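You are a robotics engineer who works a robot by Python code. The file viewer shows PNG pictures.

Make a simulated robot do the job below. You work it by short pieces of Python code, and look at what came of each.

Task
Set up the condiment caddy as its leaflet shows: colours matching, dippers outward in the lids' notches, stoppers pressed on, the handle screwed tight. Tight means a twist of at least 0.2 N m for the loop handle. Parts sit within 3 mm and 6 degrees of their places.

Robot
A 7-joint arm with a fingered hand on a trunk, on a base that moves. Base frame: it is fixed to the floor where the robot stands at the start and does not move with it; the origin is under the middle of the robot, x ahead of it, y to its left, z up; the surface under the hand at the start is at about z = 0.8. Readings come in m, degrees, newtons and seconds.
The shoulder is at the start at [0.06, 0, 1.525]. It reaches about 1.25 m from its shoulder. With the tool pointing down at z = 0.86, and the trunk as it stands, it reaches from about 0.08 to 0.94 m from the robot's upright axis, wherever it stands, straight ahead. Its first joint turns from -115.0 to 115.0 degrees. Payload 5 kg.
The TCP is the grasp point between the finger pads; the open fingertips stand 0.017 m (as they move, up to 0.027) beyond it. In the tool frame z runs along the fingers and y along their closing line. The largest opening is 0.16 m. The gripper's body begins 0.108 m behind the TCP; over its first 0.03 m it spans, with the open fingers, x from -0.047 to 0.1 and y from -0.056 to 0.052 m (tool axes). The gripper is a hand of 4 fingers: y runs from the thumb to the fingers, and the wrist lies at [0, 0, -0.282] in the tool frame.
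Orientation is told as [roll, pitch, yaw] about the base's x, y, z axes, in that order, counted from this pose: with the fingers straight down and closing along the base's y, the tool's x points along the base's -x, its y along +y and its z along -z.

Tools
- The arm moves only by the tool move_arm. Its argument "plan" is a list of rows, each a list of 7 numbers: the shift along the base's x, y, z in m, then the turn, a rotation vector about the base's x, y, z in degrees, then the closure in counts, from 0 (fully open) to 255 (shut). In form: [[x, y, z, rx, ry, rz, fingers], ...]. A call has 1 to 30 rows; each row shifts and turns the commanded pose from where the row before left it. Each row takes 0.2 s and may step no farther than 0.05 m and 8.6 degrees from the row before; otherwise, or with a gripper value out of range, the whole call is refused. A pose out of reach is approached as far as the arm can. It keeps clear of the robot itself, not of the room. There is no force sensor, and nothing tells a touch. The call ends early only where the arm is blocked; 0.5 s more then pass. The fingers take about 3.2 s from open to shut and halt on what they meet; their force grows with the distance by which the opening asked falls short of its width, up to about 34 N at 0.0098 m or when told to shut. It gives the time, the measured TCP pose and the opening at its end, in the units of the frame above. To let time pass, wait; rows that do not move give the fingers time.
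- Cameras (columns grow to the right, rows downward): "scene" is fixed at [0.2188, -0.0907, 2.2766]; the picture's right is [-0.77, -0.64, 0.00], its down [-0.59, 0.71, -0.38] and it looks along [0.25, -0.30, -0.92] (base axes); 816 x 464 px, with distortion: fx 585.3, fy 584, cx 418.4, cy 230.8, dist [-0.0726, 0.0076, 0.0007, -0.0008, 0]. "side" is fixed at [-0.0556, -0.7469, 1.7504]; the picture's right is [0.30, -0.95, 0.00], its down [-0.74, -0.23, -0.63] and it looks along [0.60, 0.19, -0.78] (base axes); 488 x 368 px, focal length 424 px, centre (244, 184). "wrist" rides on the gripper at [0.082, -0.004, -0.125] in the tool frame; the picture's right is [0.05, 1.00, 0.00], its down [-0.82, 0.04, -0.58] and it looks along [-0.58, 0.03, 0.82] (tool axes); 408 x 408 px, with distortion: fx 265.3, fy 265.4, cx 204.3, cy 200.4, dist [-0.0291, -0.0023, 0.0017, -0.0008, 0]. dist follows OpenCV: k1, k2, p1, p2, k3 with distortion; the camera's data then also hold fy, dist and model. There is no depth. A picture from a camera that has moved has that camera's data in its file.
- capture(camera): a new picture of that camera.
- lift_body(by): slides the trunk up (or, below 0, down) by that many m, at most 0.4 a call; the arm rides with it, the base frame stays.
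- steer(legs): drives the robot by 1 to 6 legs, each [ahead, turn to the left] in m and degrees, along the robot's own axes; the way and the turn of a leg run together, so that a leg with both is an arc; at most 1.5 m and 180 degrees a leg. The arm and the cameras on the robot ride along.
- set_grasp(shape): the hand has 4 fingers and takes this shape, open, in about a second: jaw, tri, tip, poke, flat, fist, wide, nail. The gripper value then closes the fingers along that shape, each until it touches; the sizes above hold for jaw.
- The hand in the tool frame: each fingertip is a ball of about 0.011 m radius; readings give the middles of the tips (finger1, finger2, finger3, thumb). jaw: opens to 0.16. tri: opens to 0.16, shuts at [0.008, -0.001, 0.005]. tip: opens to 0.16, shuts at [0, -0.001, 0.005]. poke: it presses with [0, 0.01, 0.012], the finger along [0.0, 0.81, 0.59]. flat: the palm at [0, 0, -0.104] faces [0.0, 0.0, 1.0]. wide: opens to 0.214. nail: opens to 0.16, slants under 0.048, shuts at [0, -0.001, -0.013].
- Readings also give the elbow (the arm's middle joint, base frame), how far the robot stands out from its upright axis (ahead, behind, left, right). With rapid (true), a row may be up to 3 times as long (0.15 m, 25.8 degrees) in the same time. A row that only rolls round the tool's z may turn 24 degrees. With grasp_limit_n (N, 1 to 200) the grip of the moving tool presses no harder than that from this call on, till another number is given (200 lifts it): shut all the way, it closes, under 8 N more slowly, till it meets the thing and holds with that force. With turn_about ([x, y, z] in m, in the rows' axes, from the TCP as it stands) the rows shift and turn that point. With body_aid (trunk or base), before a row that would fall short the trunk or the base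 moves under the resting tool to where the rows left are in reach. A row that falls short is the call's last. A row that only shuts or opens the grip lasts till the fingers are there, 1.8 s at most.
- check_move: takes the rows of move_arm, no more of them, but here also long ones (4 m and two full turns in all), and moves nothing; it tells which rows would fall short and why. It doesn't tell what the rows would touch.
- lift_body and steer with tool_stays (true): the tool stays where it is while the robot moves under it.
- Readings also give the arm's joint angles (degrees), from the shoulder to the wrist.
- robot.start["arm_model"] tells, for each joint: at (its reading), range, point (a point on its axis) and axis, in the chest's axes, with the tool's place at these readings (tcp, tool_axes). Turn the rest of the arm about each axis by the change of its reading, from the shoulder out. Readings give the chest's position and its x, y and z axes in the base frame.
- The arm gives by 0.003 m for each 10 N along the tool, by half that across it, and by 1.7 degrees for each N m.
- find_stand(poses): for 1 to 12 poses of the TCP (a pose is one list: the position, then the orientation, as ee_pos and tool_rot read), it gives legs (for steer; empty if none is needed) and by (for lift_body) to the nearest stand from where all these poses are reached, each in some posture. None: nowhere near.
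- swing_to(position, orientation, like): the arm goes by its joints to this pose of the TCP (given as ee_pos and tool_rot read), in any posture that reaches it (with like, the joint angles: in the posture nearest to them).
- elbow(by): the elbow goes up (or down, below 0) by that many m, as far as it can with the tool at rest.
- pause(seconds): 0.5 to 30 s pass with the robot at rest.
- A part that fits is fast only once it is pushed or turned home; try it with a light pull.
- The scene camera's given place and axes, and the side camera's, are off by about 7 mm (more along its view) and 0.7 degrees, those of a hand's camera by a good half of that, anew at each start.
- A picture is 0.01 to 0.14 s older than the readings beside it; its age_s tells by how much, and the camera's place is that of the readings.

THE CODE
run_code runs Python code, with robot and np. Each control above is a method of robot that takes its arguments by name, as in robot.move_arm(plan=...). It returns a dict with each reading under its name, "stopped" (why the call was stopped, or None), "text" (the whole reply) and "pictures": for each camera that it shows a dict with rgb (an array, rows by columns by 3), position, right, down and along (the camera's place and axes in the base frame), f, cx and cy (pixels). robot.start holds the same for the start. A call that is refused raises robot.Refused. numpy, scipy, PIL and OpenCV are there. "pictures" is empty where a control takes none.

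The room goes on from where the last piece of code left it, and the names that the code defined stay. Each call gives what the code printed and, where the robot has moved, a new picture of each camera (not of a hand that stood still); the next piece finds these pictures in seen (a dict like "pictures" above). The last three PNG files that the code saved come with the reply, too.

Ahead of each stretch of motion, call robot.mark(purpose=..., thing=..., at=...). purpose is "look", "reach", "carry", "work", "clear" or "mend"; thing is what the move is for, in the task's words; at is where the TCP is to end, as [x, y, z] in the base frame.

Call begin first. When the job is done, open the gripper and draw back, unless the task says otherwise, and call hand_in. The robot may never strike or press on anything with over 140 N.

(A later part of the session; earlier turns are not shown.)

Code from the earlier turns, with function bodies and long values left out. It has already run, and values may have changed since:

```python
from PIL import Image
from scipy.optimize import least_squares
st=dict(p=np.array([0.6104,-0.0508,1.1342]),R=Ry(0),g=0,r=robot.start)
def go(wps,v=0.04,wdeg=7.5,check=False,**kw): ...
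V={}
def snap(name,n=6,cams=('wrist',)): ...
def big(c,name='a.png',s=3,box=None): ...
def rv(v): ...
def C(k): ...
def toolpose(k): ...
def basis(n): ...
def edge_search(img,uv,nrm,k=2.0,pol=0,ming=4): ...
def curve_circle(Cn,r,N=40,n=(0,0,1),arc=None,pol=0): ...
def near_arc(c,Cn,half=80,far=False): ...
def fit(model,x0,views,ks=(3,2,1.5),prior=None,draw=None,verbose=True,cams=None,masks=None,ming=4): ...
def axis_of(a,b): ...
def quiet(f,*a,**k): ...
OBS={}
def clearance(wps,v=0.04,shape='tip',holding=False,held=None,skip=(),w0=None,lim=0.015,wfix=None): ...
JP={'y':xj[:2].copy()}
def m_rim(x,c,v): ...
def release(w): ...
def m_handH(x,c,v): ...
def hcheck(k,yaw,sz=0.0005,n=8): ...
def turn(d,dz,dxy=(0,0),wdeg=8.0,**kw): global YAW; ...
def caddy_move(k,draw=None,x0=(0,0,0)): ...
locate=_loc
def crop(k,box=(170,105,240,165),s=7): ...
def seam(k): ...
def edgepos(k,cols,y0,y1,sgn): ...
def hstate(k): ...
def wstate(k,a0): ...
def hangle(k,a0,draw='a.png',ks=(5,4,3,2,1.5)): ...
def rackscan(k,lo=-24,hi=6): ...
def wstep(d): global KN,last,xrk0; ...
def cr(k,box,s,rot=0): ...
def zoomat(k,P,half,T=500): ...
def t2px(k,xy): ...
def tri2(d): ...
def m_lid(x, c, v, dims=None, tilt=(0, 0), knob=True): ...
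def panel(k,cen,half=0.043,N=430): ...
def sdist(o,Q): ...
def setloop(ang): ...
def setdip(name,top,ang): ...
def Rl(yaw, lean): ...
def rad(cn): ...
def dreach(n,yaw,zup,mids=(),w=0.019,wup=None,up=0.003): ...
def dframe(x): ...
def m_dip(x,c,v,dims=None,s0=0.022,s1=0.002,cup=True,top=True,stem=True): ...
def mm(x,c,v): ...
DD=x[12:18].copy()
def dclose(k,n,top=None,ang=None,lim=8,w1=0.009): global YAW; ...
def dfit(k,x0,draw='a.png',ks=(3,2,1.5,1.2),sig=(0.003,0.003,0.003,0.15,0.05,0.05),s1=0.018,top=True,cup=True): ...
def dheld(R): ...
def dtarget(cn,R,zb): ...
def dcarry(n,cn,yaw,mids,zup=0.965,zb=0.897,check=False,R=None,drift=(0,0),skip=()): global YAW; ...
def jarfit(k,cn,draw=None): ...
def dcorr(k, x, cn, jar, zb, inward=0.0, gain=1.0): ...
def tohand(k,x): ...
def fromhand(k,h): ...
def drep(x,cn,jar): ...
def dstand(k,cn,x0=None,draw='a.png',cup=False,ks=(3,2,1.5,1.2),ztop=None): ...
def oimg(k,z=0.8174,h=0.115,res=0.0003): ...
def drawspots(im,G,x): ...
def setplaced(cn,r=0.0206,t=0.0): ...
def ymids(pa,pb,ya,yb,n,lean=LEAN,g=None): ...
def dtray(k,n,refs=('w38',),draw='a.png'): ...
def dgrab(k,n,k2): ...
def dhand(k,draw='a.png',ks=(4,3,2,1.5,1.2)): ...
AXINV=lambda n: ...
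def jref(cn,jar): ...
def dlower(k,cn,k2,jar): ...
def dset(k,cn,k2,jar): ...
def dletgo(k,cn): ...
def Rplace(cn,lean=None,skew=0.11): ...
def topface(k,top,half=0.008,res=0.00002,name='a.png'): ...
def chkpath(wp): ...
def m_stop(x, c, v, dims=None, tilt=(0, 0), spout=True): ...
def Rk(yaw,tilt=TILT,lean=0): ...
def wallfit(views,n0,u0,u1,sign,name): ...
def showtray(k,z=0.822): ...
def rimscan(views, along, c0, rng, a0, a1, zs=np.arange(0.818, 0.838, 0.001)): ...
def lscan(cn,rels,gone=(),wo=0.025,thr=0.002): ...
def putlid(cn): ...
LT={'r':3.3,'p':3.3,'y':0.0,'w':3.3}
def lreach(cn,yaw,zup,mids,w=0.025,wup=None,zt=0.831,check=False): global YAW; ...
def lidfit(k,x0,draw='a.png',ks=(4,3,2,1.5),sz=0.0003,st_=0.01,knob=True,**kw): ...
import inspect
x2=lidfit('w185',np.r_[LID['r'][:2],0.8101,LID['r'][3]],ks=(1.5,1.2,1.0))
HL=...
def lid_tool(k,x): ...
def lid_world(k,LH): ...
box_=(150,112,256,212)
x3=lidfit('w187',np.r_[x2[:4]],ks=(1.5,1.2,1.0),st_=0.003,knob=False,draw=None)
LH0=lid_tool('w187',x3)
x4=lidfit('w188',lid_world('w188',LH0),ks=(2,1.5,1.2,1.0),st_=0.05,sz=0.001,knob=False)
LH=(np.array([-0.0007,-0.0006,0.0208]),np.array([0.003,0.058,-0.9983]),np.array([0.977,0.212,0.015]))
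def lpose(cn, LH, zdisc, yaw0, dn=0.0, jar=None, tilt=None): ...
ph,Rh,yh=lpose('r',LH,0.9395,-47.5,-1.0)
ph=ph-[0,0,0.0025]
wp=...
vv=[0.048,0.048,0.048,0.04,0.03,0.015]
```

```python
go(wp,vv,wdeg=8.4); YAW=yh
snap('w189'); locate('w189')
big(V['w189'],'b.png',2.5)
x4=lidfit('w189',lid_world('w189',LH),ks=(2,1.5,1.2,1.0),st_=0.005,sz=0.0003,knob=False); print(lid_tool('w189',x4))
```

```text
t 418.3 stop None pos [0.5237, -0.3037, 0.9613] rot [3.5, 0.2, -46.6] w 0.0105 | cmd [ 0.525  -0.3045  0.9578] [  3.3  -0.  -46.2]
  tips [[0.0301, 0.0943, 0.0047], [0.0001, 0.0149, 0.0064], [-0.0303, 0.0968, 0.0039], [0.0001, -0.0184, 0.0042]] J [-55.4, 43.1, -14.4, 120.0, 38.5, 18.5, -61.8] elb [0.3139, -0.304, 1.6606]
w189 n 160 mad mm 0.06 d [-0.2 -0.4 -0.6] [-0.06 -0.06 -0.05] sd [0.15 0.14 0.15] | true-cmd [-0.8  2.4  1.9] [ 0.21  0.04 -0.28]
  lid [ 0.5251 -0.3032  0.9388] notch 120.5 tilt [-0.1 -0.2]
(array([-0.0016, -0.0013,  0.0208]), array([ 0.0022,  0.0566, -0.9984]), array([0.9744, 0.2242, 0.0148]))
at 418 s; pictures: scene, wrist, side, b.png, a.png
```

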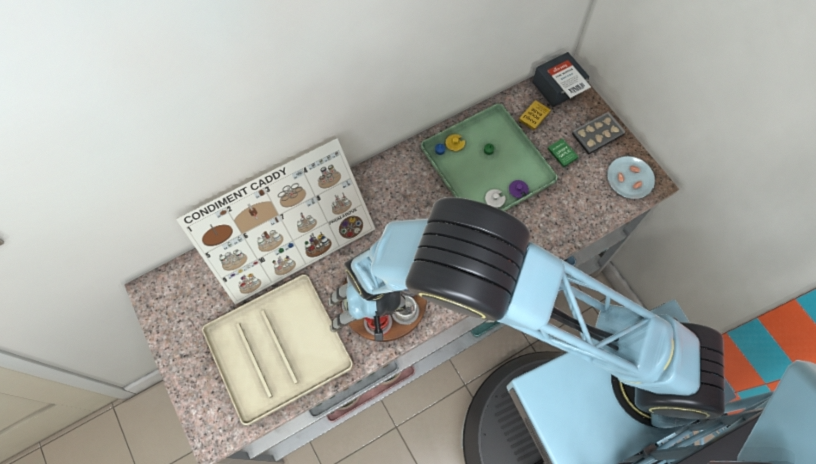

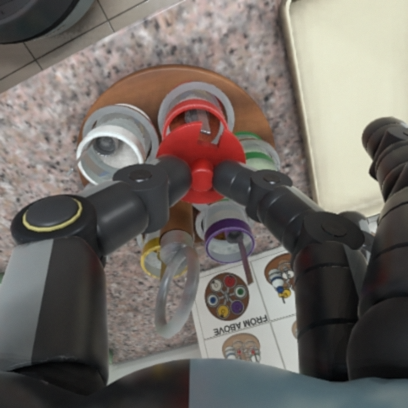

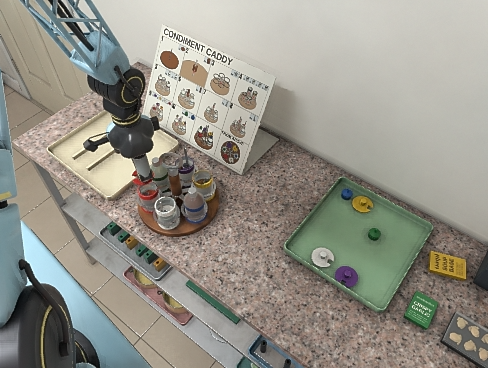

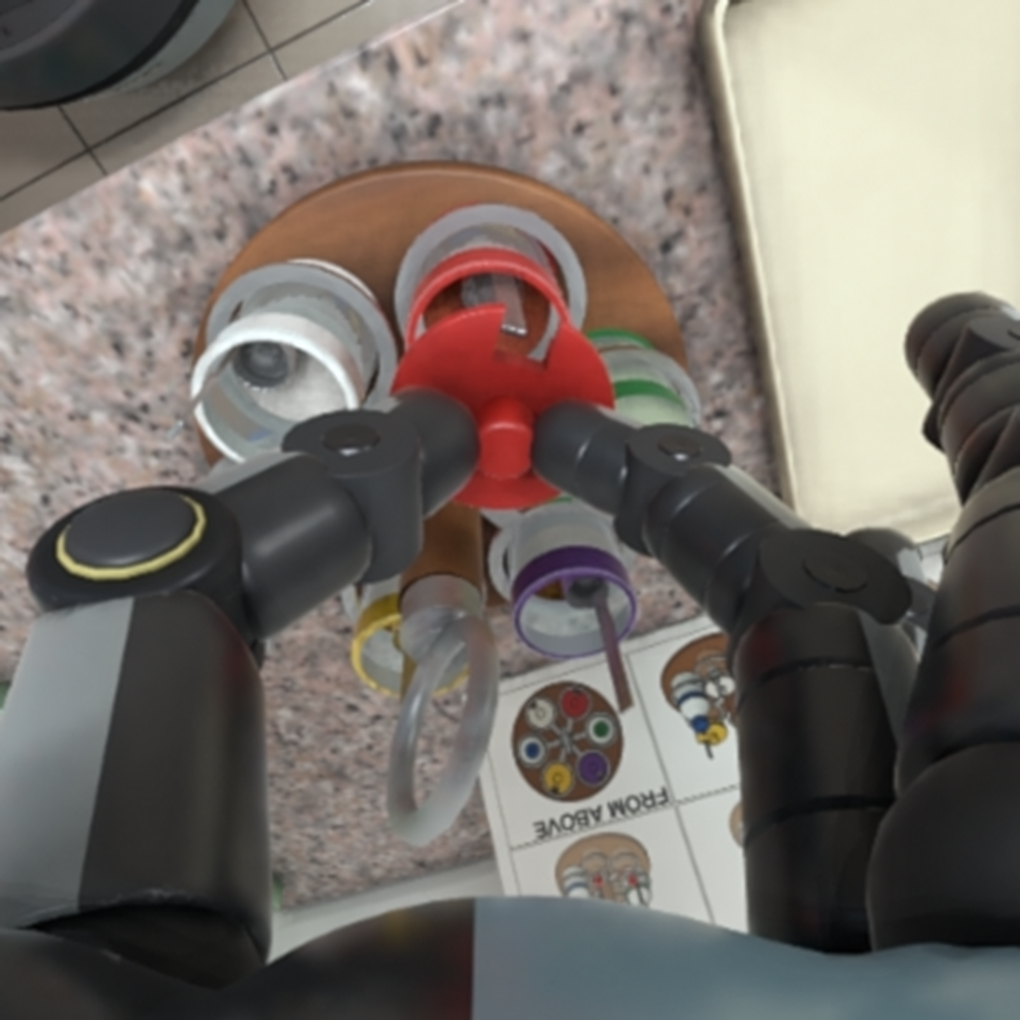

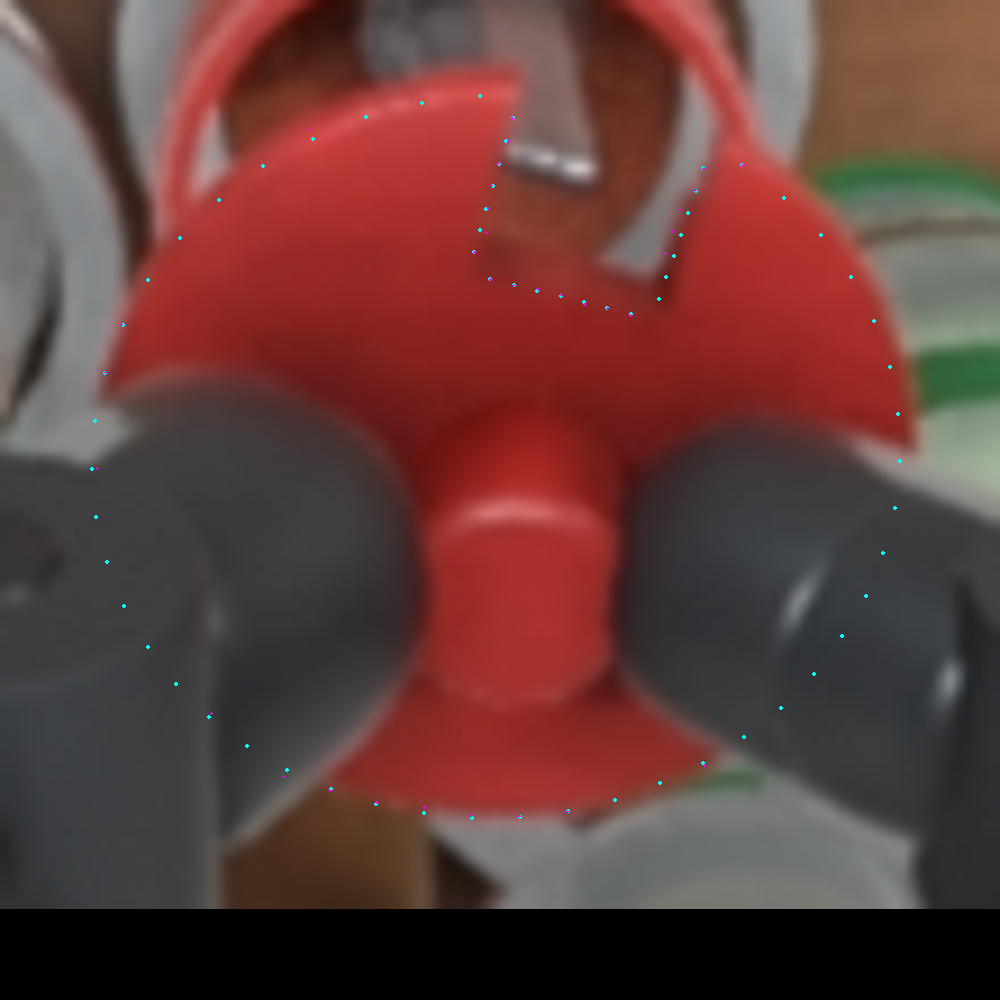

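```python
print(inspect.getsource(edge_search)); 
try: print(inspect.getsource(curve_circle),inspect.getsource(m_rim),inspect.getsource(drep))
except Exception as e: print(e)
Image.fromarray(np.hstack([crop(k,box_,6) for k in ('w188','w189')])).save('b.png')
print(DD)
xd=dstand('w189','r')
```

```text
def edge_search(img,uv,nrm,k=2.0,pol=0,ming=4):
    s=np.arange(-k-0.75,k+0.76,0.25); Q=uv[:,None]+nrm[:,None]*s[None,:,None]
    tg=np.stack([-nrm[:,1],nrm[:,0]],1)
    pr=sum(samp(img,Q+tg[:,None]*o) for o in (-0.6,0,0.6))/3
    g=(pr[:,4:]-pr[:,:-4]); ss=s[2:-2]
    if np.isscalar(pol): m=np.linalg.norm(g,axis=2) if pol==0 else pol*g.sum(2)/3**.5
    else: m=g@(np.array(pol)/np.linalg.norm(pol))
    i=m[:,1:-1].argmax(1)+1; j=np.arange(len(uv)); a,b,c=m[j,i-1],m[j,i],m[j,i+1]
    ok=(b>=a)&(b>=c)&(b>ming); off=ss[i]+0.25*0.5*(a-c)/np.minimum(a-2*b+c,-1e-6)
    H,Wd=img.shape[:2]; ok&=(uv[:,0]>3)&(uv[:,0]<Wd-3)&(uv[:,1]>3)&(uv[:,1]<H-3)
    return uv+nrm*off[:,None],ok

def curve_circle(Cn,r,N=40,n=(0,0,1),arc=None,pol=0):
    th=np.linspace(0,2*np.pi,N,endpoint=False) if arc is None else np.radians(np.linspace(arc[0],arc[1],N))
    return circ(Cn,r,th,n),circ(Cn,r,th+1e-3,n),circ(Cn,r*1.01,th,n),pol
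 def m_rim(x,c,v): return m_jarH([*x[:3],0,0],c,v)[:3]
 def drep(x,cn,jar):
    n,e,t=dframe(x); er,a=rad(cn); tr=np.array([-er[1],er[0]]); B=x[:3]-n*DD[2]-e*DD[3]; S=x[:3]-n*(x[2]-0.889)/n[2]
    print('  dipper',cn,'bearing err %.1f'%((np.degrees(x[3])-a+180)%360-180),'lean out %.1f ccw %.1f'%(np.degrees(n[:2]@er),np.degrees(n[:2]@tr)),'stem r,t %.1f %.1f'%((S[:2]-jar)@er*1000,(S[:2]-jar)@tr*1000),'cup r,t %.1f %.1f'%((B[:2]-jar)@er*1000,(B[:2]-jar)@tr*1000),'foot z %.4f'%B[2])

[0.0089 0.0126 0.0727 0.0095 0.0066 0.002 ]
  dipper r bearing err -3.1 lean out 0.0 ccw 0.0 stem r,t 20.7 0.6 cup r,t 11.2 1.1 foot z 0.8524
at 418 s; pictures: b.png, a.png
```

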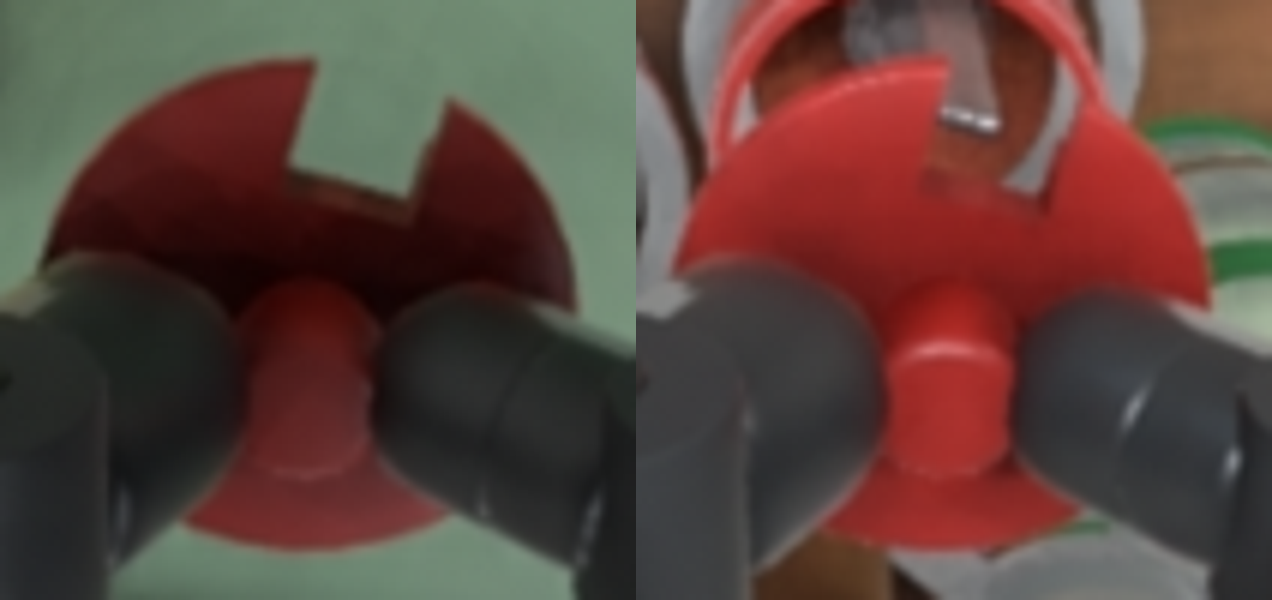

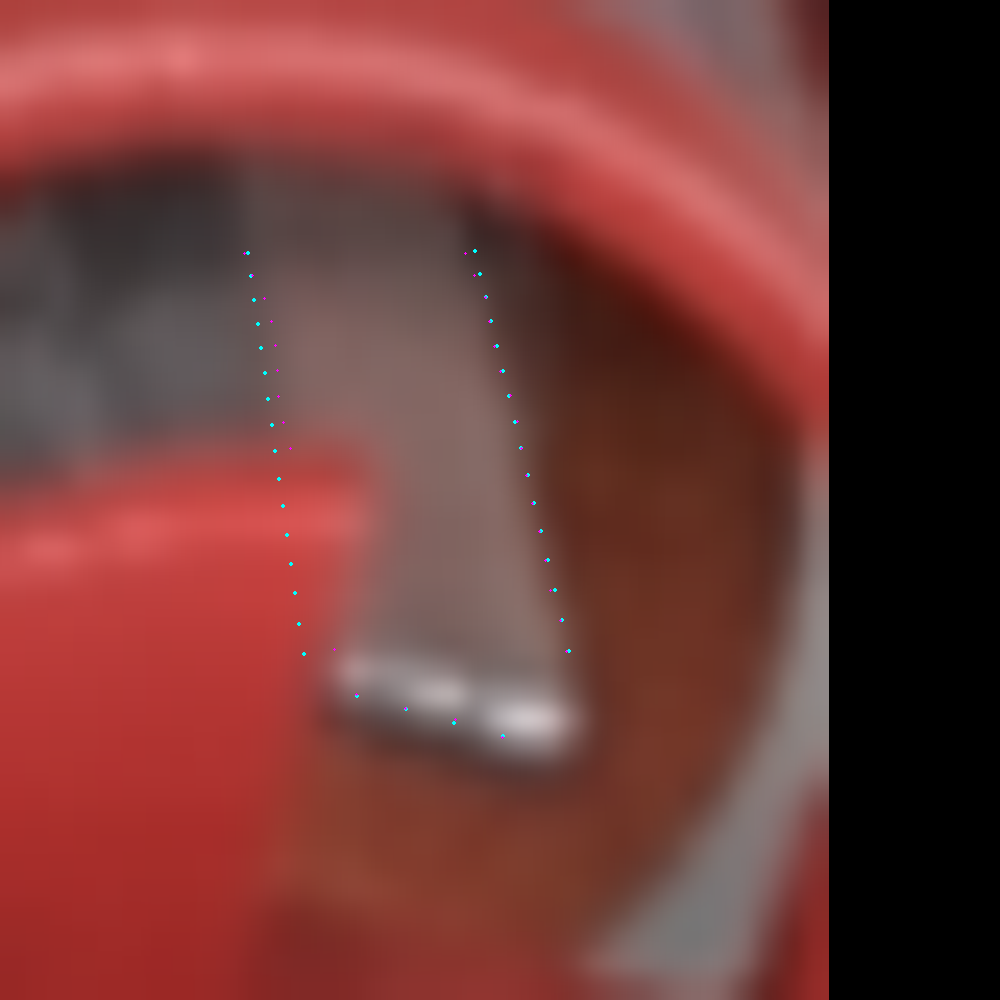

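```python
def lrep(k,LH,xd,jar):
    x=lid_world(k,LH); e=np.array([np.cos(x[3]),np.sin(x[3])]); t=np.array([-e[1],e[0]])
    print('  lid',x[:3].round(4),'notch %.1f'%np.degrees(x[3]),'tilt',np.degrees(x[4:]).round(1),'| jar-lid (e,t)',(np.array([e,t])@(jar-x[:2])*1000).round(1),'stem in lid (e,t)',(np.array([e,t])@(xd[:2]-x[:2])*1000).round(1)); return x
jr=jarfit('w189','r',draw='a.png')
for cn in 'wp': jarfit('w189',cn)
xw=lrep('w189',LH,xd,jr); xw=lrep('w189',LH,xd,JP['r'])
```

```text
jar r seen-known [-0.   0.2] to spot [0.3 0.3]
  jar w seen-known [-0.4  0.5] to spot [-0.3  1.1]
  jar p seen-known [-0.9  0.3] to spot [-2.   1.6]
  lid [ 0.5251 -0.3021  0.9389] notch 121.2 tilt [-0.1 -0.1] | jar-lid (e,t) [-2.4  0.5] stem in lid (e,t) [18.1  1.6]
  lid [ 0.5251 -0.3021  0.9389] notch 121.2 tilt [-0.1 -0.1] | jar-lid (e,t) [-2.6  0.6] stem in lid (e,t) [18.1  1.6]
at 418 s; pictures: a.png
```

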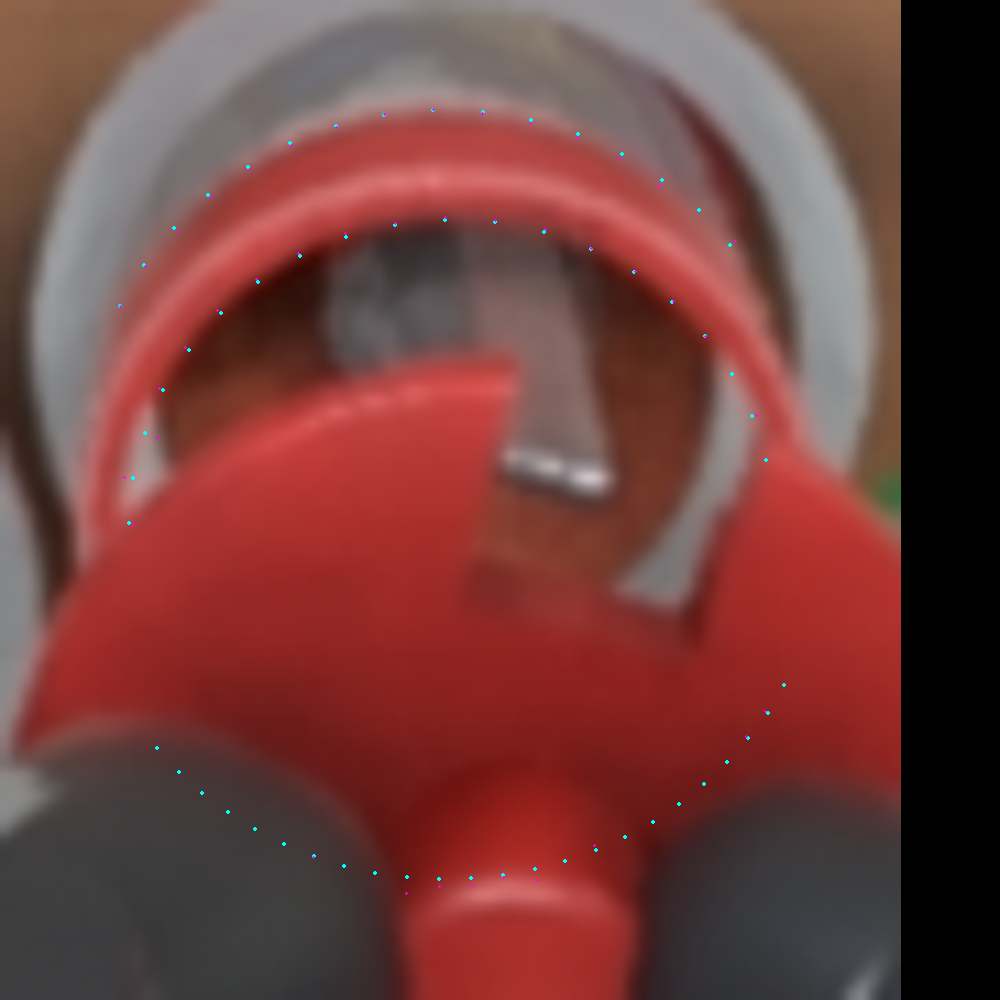

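```python
def lshift(k,LH,jar,zdisc,notch):
    # command that brings the held lid to jar/zdisc/notch, from the located view k
    p,R=toolpose(k); x=lid_world(k,LH); da=(notch-np.degrees(x[3])+180)%360-180
    Z=rv([0,0,np.radians(da)]); pt=np.r_[jar,zdisc]-Z@R@LH[0]
    return V[k]['cp']+(pt-p), Z@V[k]['cR'], da
p1,R1,da=lshift('w189',LH,(jr+JP['r'])/2,0.9335,122.7); p2=p1+[0,0,0.9000-0.9335]; p3=p1+[0,0,0.887-0.9335]
clearance([(p1,R1,None),(p2,None,None),(p3,None,None)],0.01,holding=True,skip=['jr'],wfix=0.0115)
go([(p1,R1,None),(p2,None,None)],v=[0.004,0.009]); YAW+=da
snap('w190'); locate('w190'); big(V['w190'],'b.png',2.5)
xd=dstand('w190','r',draw=None); xw=lrep('w190',LH,xd,JP['r'])
Image.fromarray(crop('w190',(140,90,270,220),7)).save('a.png')
```

```text
rows 7 clear: {'bg2': (14.5, 6, [-0.03, 0.094, 0.005]), 'bg3': (13.9, 6, [-0.03, 0.089, -0.021]), 'Dr': (9.7, 5, [0.0, 0.016, 0.006])}
!!!! time_s: 420.1
ee_pos: [0.525, -0.3033, 0.9239]
tool_rot: [3.2, 0.3, -44.9]
grip_width: 0.0105
shape: tip
fingertips: [[0.0301, 0.0943, 0.0047], [0.0001, 0.0149, 0.0064], [-0.0303, 0.0968, 0.0039], [0.0001, -0.0184, 0.0042]]
joint angles: [-52.0, 46.9, -10.5, 118.8, 38.8, 15.0, -64.3]
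elbow: [0.3467, -0.3083, 1.6335]
joints allow a turn about the tool's z of: [260.0, -210.0]
trunk travel left (down, up): [-0.68, 0.31]
robot x, y, heading: [-0.0677, -0.4462, -26.3]
stands out: [0.54, 0.31, 0.507, 0.35]
chest position: [-0.0676, -0.4446, 1.3255]
chest axes: [[0.8939, -0.4482, 0.0], [0.4482, 0.8939, -0.0003], [0.0001, 0.0003, 1.0]]
t 420.1 stop None pos [0.525, -0.3033, 0.9239] rot [3.2, 0.3, -44.9] w 0.0105 | cmd [ 0.5258 -0.3069  0.9189] [  3.3   0.  -44.7]
  tips [[0.0301, 0.0943, 0.0047], [0.0001, 0.0149, 0.0064], [-0.0303, 0.0968, 0.0039], [0.0001, -0.0184, 0.0042]] J [-52.0, 46.9, -10.5, 118.8, 38.8, 15.0, -64.3] elb [0.3467, -0.3083, 1.6335]
w190 n 66 mad mm 0.07 d [-0.7 -0.2 -1.2] [ 0.03  0.06 -0.07] sd [0.23 0.2  0.23] | true-cmd [-0.3  3.7  3.5] [ 0.16  0.06 -0.29]
  dipper r bearing err -3.9 lean out 0.0 ccw 0.0 stem r,t 21.8 1.3 cup r,t 12.3 1.9 foot z 0.8524
  lid [ 0.5263 -0.3033  0.9016] notch 122.7 tilt [-0. -0.] | jar-lid (e,t) [-0.9  1.1] stem in lid (e,t) [20.9  2.3]
at 420 s; pictures: scene, wrist, side, b.png, a.png
```

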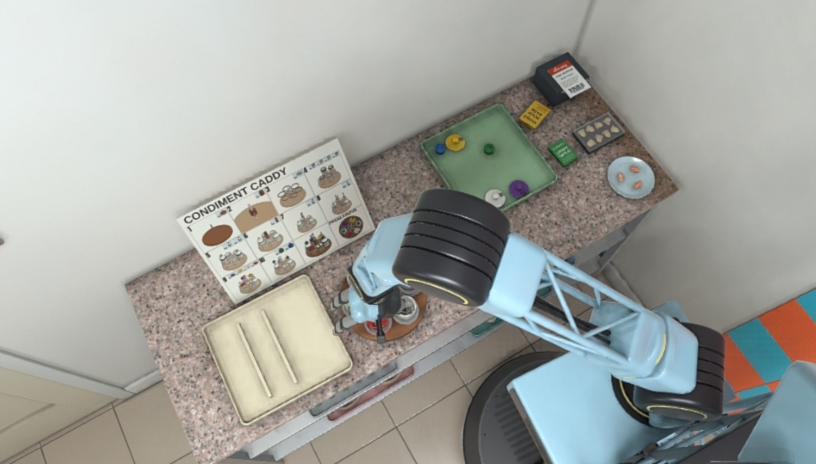

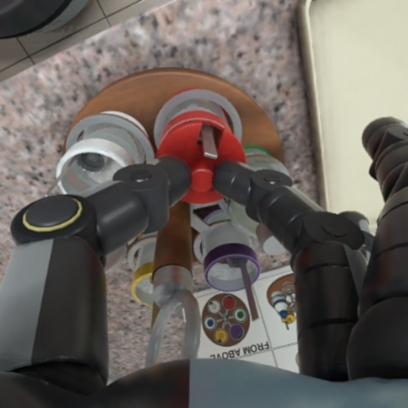

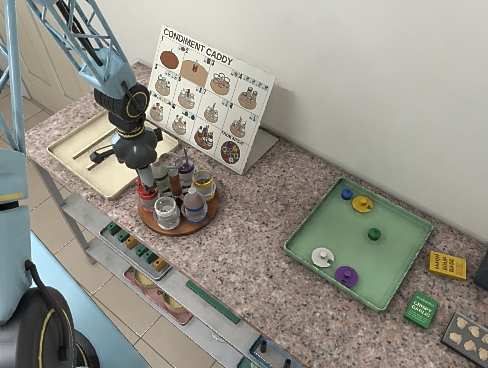

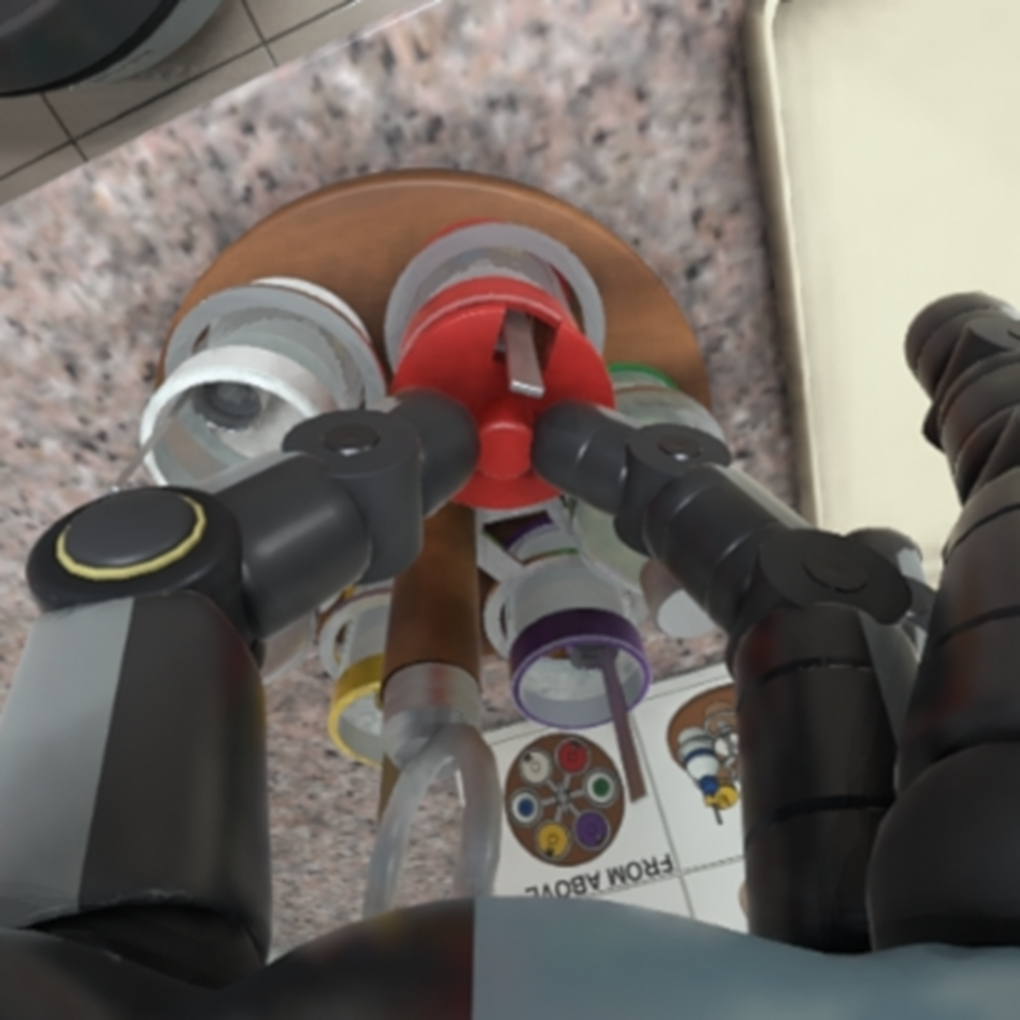

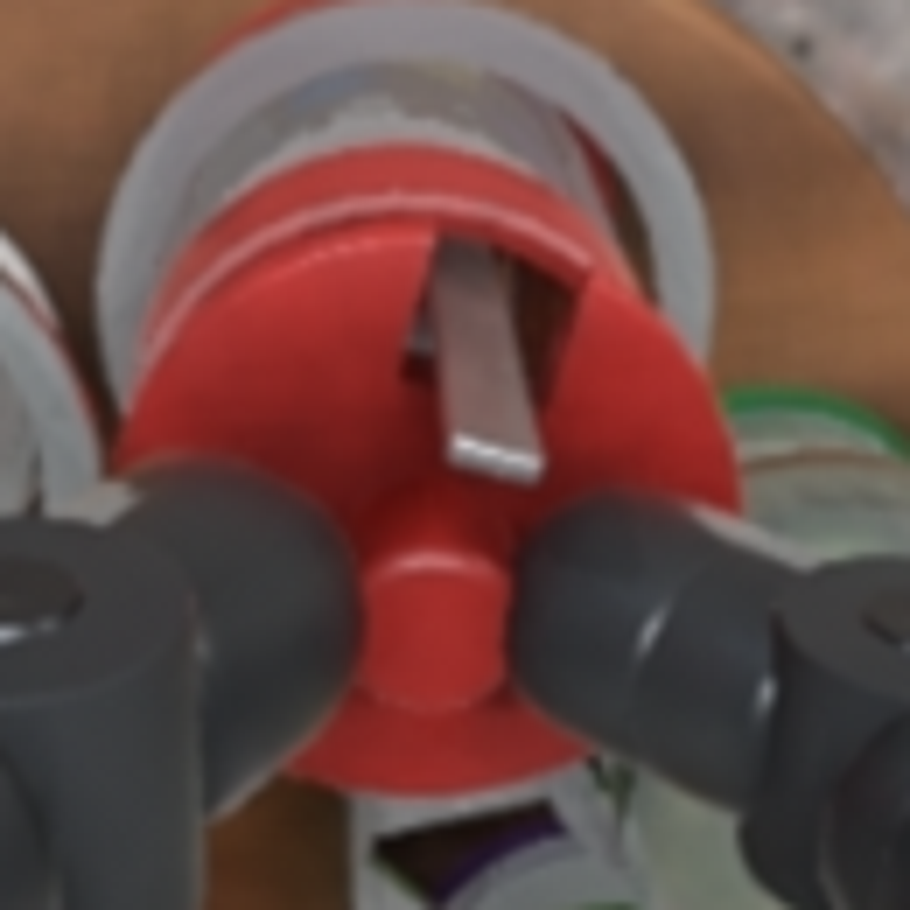

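```python
def bandfit(k,cn,draw='a.png'):
    x=quiet(fit,lambda x,c,v:m_rim([x[0],x[1],0.8872],c,v)[1:2],JP[cn],[k],ks=(2.5,2,1.5),ming=2,draw=draw); print('  band',cn,'seen-known',((x-JP[cn])*1000).round(1)); return x
c=C('w190')
for q in m_rim([*JP['r'],0.8872],c,'w190'): print(len(q[0]),q[0][0].round(4),q[0][len(q[0])//2].round(4))
jarfit('w190','w');jarfit('w190','p')
```

```text
24 [ 0.5224 -0.3314  0.8872] [ 0.5481 -0.32    0.8872]
20 [ 0.5364 -0.2842  0.8872] [ 0.5066 -0.292   0.8872]
16 [ 0.527  -0.2776  0.8744] [ 0.5034 -0.2896  0.8744]
  jar w seen-known [-0.4  0.7] to spot [-0.3  1.3]
  jar p seen-known [-1.3  0.3] to spot [-2.3  1.5]
at 420 s; pictures: none, as the robot has not moved
```

```python
def bandfit(k,cn,draw='a.png'):
    x=quiet(fit,lambda x,c,v:[curve_circle(np.r_[x,0.8744],0.027,30,arc=near_arc(c,np.r_[x,0.8872],62))],JP[cn],[k],ks=(2.5,2,1.5),ming=2,draw=draw); print('  band',cn,'seen-known',((x-JP[cn])*1000).round(1)); return x
b0=bandfit('w189','r',draw=None); b1=bandfit('w190','r')
xw=lrep('w190',LH,xd,b1-(b0-jr))
```

```text
band r seen-known [0.1 0. ]
  band r seen-known [-0.   0.2]
  lid [ 0.5263 -0.3033  0.9016] notch 122.7 tilt [-0. -0.] | jar-lid (e,t) [-0.5  1.1] stem in lid (e,t) [20.9  2.3]
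at 420 s; pictures: a.png
```

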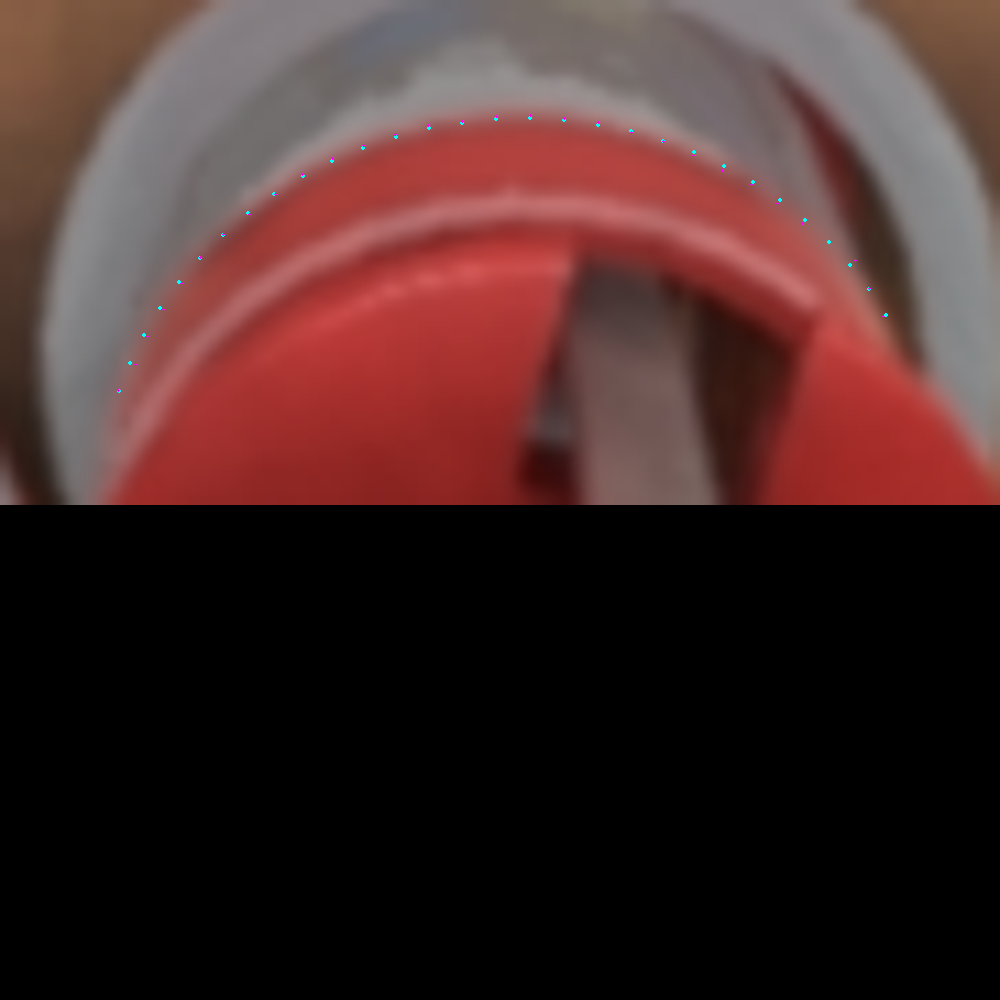

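```python
e_,t_=rad('r')[0],np.array([-rad('r')[0][1],rad('r')[0][0]])
d=np.r_[-0.0005*e_+0.0014*t_,0]
p1=st['p']+d+[0,0,-0.003]; p2=p1+[0,0,-0.0092]
go([(p1,None,None),(p2,None,None)],v=[0.003,0.004])
snap('w191'); locate('w191')
xd=dstand('w191','r',draw=None); b1=bandfit('w191','r',draw=None); xw=lrep('w191',LH,xd,b1)
Image.fromarray(np.hstack([crop(k,(140,90,270,220),5) for k in ('w190','w191')])).save('a.png')
```

```text
t 421.3 stop None pos [0.5244, -0.3059, 0.9103] rot [3.2, 0.3, -44.9] w 0.0105 | cmd [ 0.5248 -0.3081  0.9067] [  3.3   0.  -44.7]
  tips [[0.0301, 0.0943, 0.0047], [0.0001, 0.0149, 0.0064], [-0.0303, 0.0968, 0.0039], [0.0001, -0.0184, 0.0042]] J [-50.8, 48.2, -9.2, 118.6, 39.0, 13.6, -64.8] elb [0.3544, -0.3148, 1.6256]
w191 n 56 mad mm 0.07 d [-0.8  0.1  0.6] [ 0.06  0.03 -0.12] sd [0.23 0.19 0.25] | true-cmd [-0.3  3.5  3.3] [ 0.1   0.2  -0.27]
  dipper r bearing err -1.8 lean out 0.0 ccw 0.0 stem r,t 19.7 0.3 cup r,t 10.2 0.6 foot z 0.8524
  band r seen-known [-0.   0.3]
  lid [ 0.5254 -0.3047  0.8892] notch 122.7 tilt [0.1 0. ] | jar-lid (e,t) [ 0.1 -0.6] stem in lid (e,t) [19.5 -0.2]
at 421 s; pictures: scene, wrist, side, a.png
```

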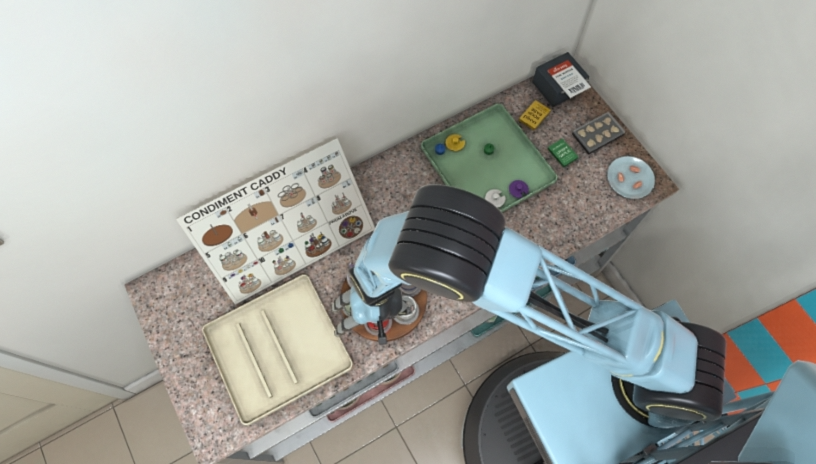

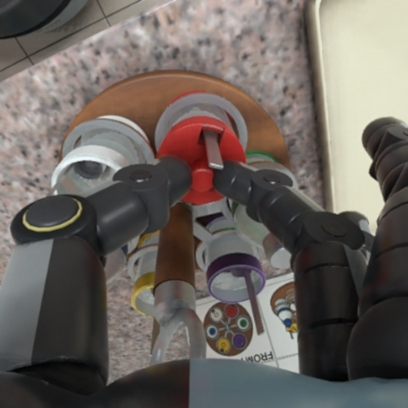

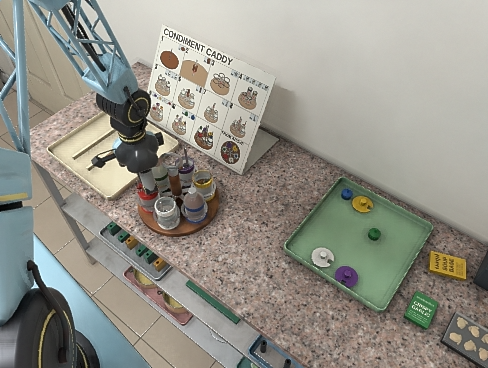

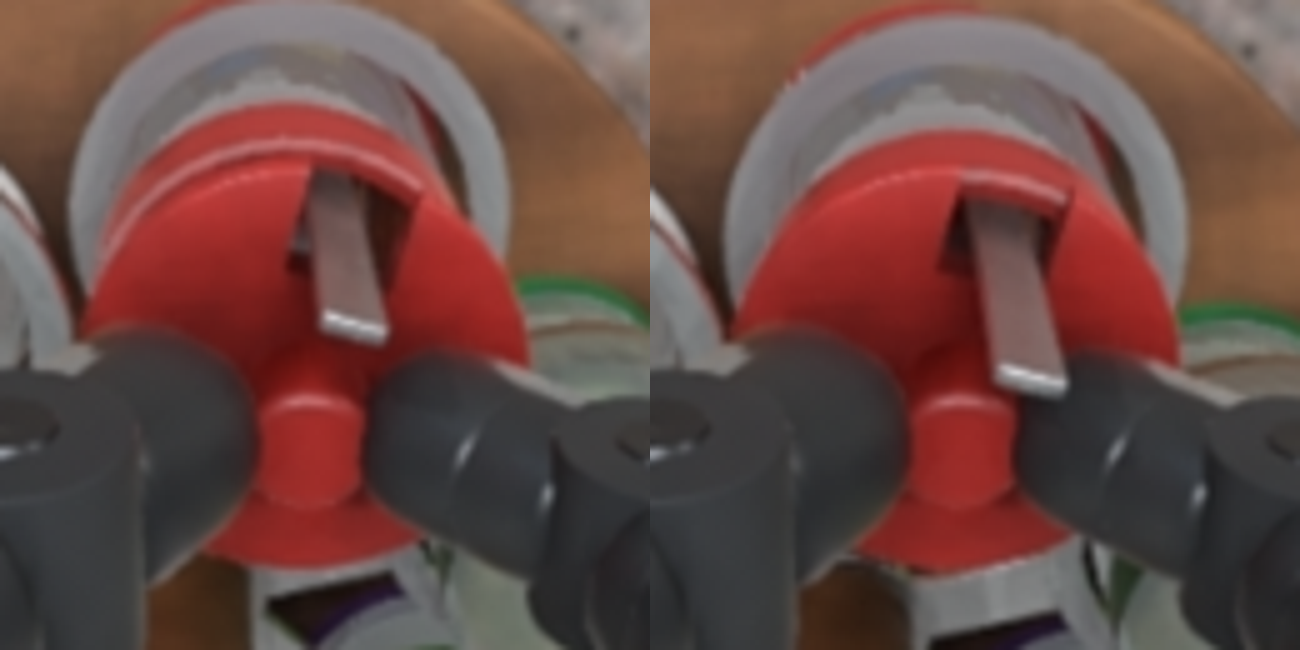

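```python
robot.mark(purpose='work',thing='red lid',at=[float(t) for t in st['p']+[0,0,-0.0025]])
go([(st['p']+[0,0,-0.0025],None,None)],v=0.003)
snap('w192'); locate('w192')
xd=dstand('w192','r',draw=None); b1=bandfit('w192','r',draw=None); xw=lrep('w192',LH,xd,b1)
Image.fromarray(np.hstack([crop(k,(140,90,270,220),5) for k in ('w191','w192')])).save('a.png')
```

```text
!!!! time_s: 421.8
ee_pos: [0.5239, -0.3062, 0.9115]
tool_rot: [3.1, 0.2, -44.9]
grip_width: 0.0105
shape: tip
fingertips: [[0.0301, 0.0943, 0.0047], [0.0002, 0.0165, 0.0069], [-0.0303, 0.0968, 0.0039], [0.0004, -0.0188, 0.0027]]
joint angles: [-50.9, 48.3, -9.3, 118.6, 39.0, 13.6, -64.7]
elbow: [0.3528, -0.3125, 1.6256]
joints allow a turn about the tool's z of: [270.0, -210.0]
trunk travel left (down, up): [-0.68, 0.31]
robot x, y, heading: [-0.0677, -0.4462, -26.3]
stands out: [0.539, 0.31, 0.505, 0.35]
chest position: [-0.0679, -0.4447, 1.3256]
chest axes: [[0.8939, -0.4482, 0.0002], [0.4482, 0.8939, -0.0002], [-0.0001, 0.0002, 1.0]]
t 421.8 stop None pos [0.5239, -0.3062, 0.9115] rot [3.1, 0.2, -44.9] w 0.0105 | cmd [ 0.5248 -0.3081  0.9042] [  3.3   0.  -44.7]
  tips [[0.0301, 0.0943, 0.0047], [0.0002, 0.0165, 0.0069], [-0.0303, 0.0968, 0.0039], [0.0004, -0.0188, 0.0027]] J [-50.9, 48.3, -9.3, 118.6, 39.0, 13.6, -64.7] elb [0.3528, -0.3125, 1.6256]
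w192 n 57 mad mm 0.06 d [-0.9 -0.2 -0.5] [ 0.01  0.07 -0.04] sd [0.23 0.19 0.24] | true-cmd [-1.1  3.2  5. ] [ 0.05  0.12 -0.25]
  dipper r bearing err -2.1 lean out 0.0 ccw 0.0 stem r,t 19.8 0.9 cup r,t 10.3 1.2 foot z 0.8525
  band r seen-known [-0.5  0.1]
  lid [ 0.5246 -0.3049  0.8884] notch 122.7 tilt [0.  0.1] | jar-lid (e,t) [-0.  -0.9] stem in lid (e,t) [19.4 -0.4]
at 422 s; pictures: scene, wrist, side, a.png
```

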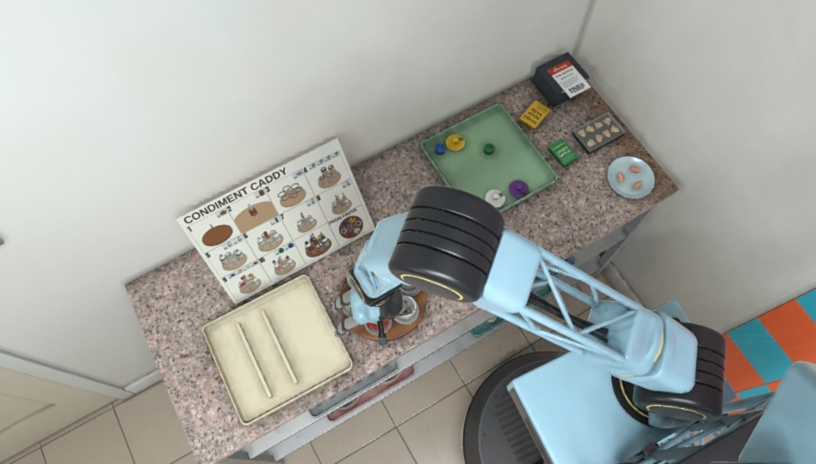

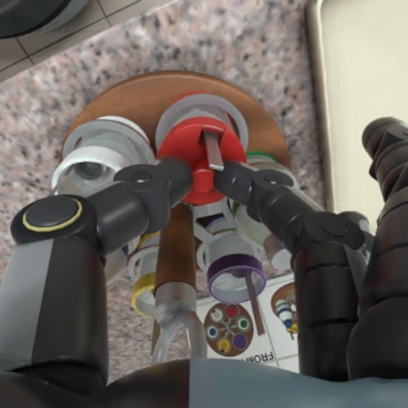

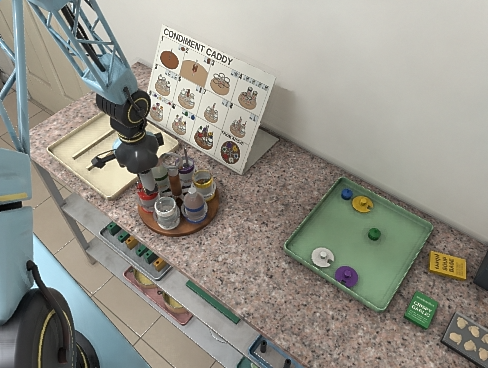

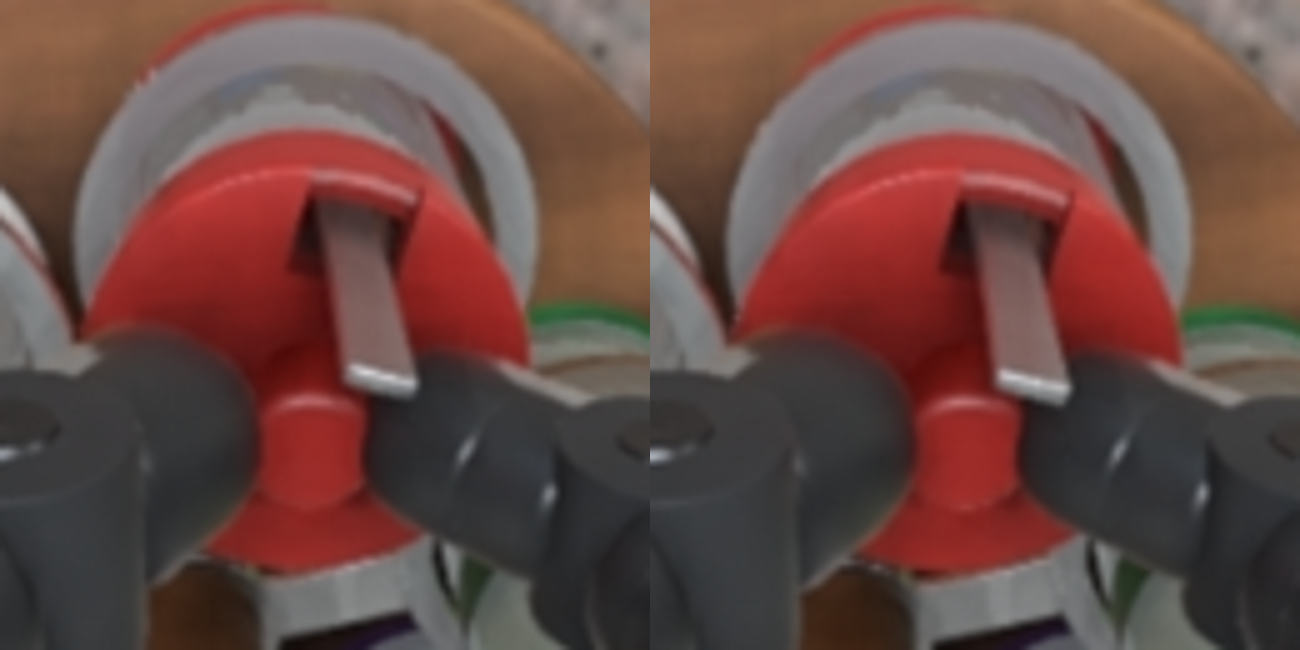

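```python
robot.mark(purpose='clear',thing='red lid',at=[float(st['p'][0]),float(st['p'][1]),0.97])
go([(st['p']+[0,0,0.0022],None,None)],v=0.004)
release(0.025); putlid('r')
wp=[(st['p']+[0,0,0.012],None,None),(np.r_[st['p'][:2],0.97],None,None)]
if clearance(wp,[0.008,0.025],skip=['jr','kr'])>0.003:
    go(wp,[0.008,0.025])
    snap('w193'); locate('w193'); big(V['w193'],'b.png',2.5)
    xr_=lidfit('w193',np.r_[JP['r'],0.8895,np.radians(122.7)],ks=(2,1.5,1.2),st_=0.003,sz=0.001)
    xd=dstand('w193','r',draw=None); bandfit('w193','r',draw=None); print((xr_[:2]-JP['r'])*1000)
```

```text
t 422.5 stop None pos [0.5252, -0.305, 0.9088] rot [3.2, 0.3, -44.9] w 0.0105 | cmd [ 0.5248 -0.3081  0.9064] [  3.3   0.  -44.7]
  tips [[0.0301, 0.0943, 0.0047], [0.0, 0.0155, 0.0066], [-0.0303, 0.0968, 0.0039], [0.0004, -0.0188, 0.0027]] J [-50.8, 48.2, -9.2, 118.6, 38.9, 13.6, -64.8] elb [0.3562, -0.3155, 1.6268]
t 423.4 stop None pos [0.5252, -0.305, 0.9093] rot [3.2, 0.2, -44.9] w 0.0105 | cmd [ 0.5248 -0.3081  0.9064] [  3.3   0.  -44.7]
  tips [[0.0301, 0.1021, 0.0], [-0.0007, 0.0163, 0.0072], [-0.03, 0.1036, 0.0011], [0.0002, -0.0186, 0.0039]] J [-50.8, 48.2, -9.2, 118.6, 38.9, 13.6, -64.8] elb [0.3554, -0.3184, 1.628]
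t 424.9 stop None pos [0.5249, -0.3062, 0.9095] rot [3.2, 0.3, -44.9] w 0.03 | cmd [ 0.5248 -0.3081  0.9064] [  3.3   0.  -44.7]
  tips [[0.0291, 0.1247, -0.0144], [0.0001, 0.0226, 0.0065], [-0.0309, 0.1242, -0.0138], [0.0001, -0.0297, 0.0037]] J [-50.6, 48.3, -9.1, 118.6, 38.9, 13.5, -64.9] elb [0.3543, -0.315, 1.6234]
rows 5 clear: {'jw': (9.8, 0, [0.0, -0.026, 0.004]), 'Dr': (12.0, 2, [0.0, 0.023, 0.006])}
t 426.4 stop None pos [0.5253, -0.3059, 0.9708] rot [3.4, 0.1, -44.9] w 0.0267 | cmd [ 0.5248 -0.3081  0.97  ] [  3.3   0.  -44.7]
  tips [[0.0291, 0.1247, -0.0144], [0.0001, 0.0226, 0.0065], [-0.0302, 0.1243, -0.0151], [-0.0003, -0.0251, 0.0039]] J [-55.7, 42.0, -15.2, 120.3, 37.6, 19.5, -62.7] elb [0.3125, -0.3061, 1.6706]
w193 n 160 mad mm 0.05 d [ 0.3 -0.2 -0.2] [0.09 0.03 0.06] sd [0.14 0.13 0.16] | true-cmd [0.  3.2 1.1] [ 0.17  0.03 -0.3 ]
  lid [ 0.5252 -0.3041  0.8911] notch 123.3 tilt [-0.1  0.1]
  dipper r bearing err -2.8 lean out 0.0 ccw 0.0 stem r,t 19.7 0.6 cup r,t 10.3 1.0 foot z 0.8525
  band r seen-known [0.2 0.2]
[-0.6927  0.5281]
at 426 s; pictures: scene, wrist, side, b.png, a.png
```

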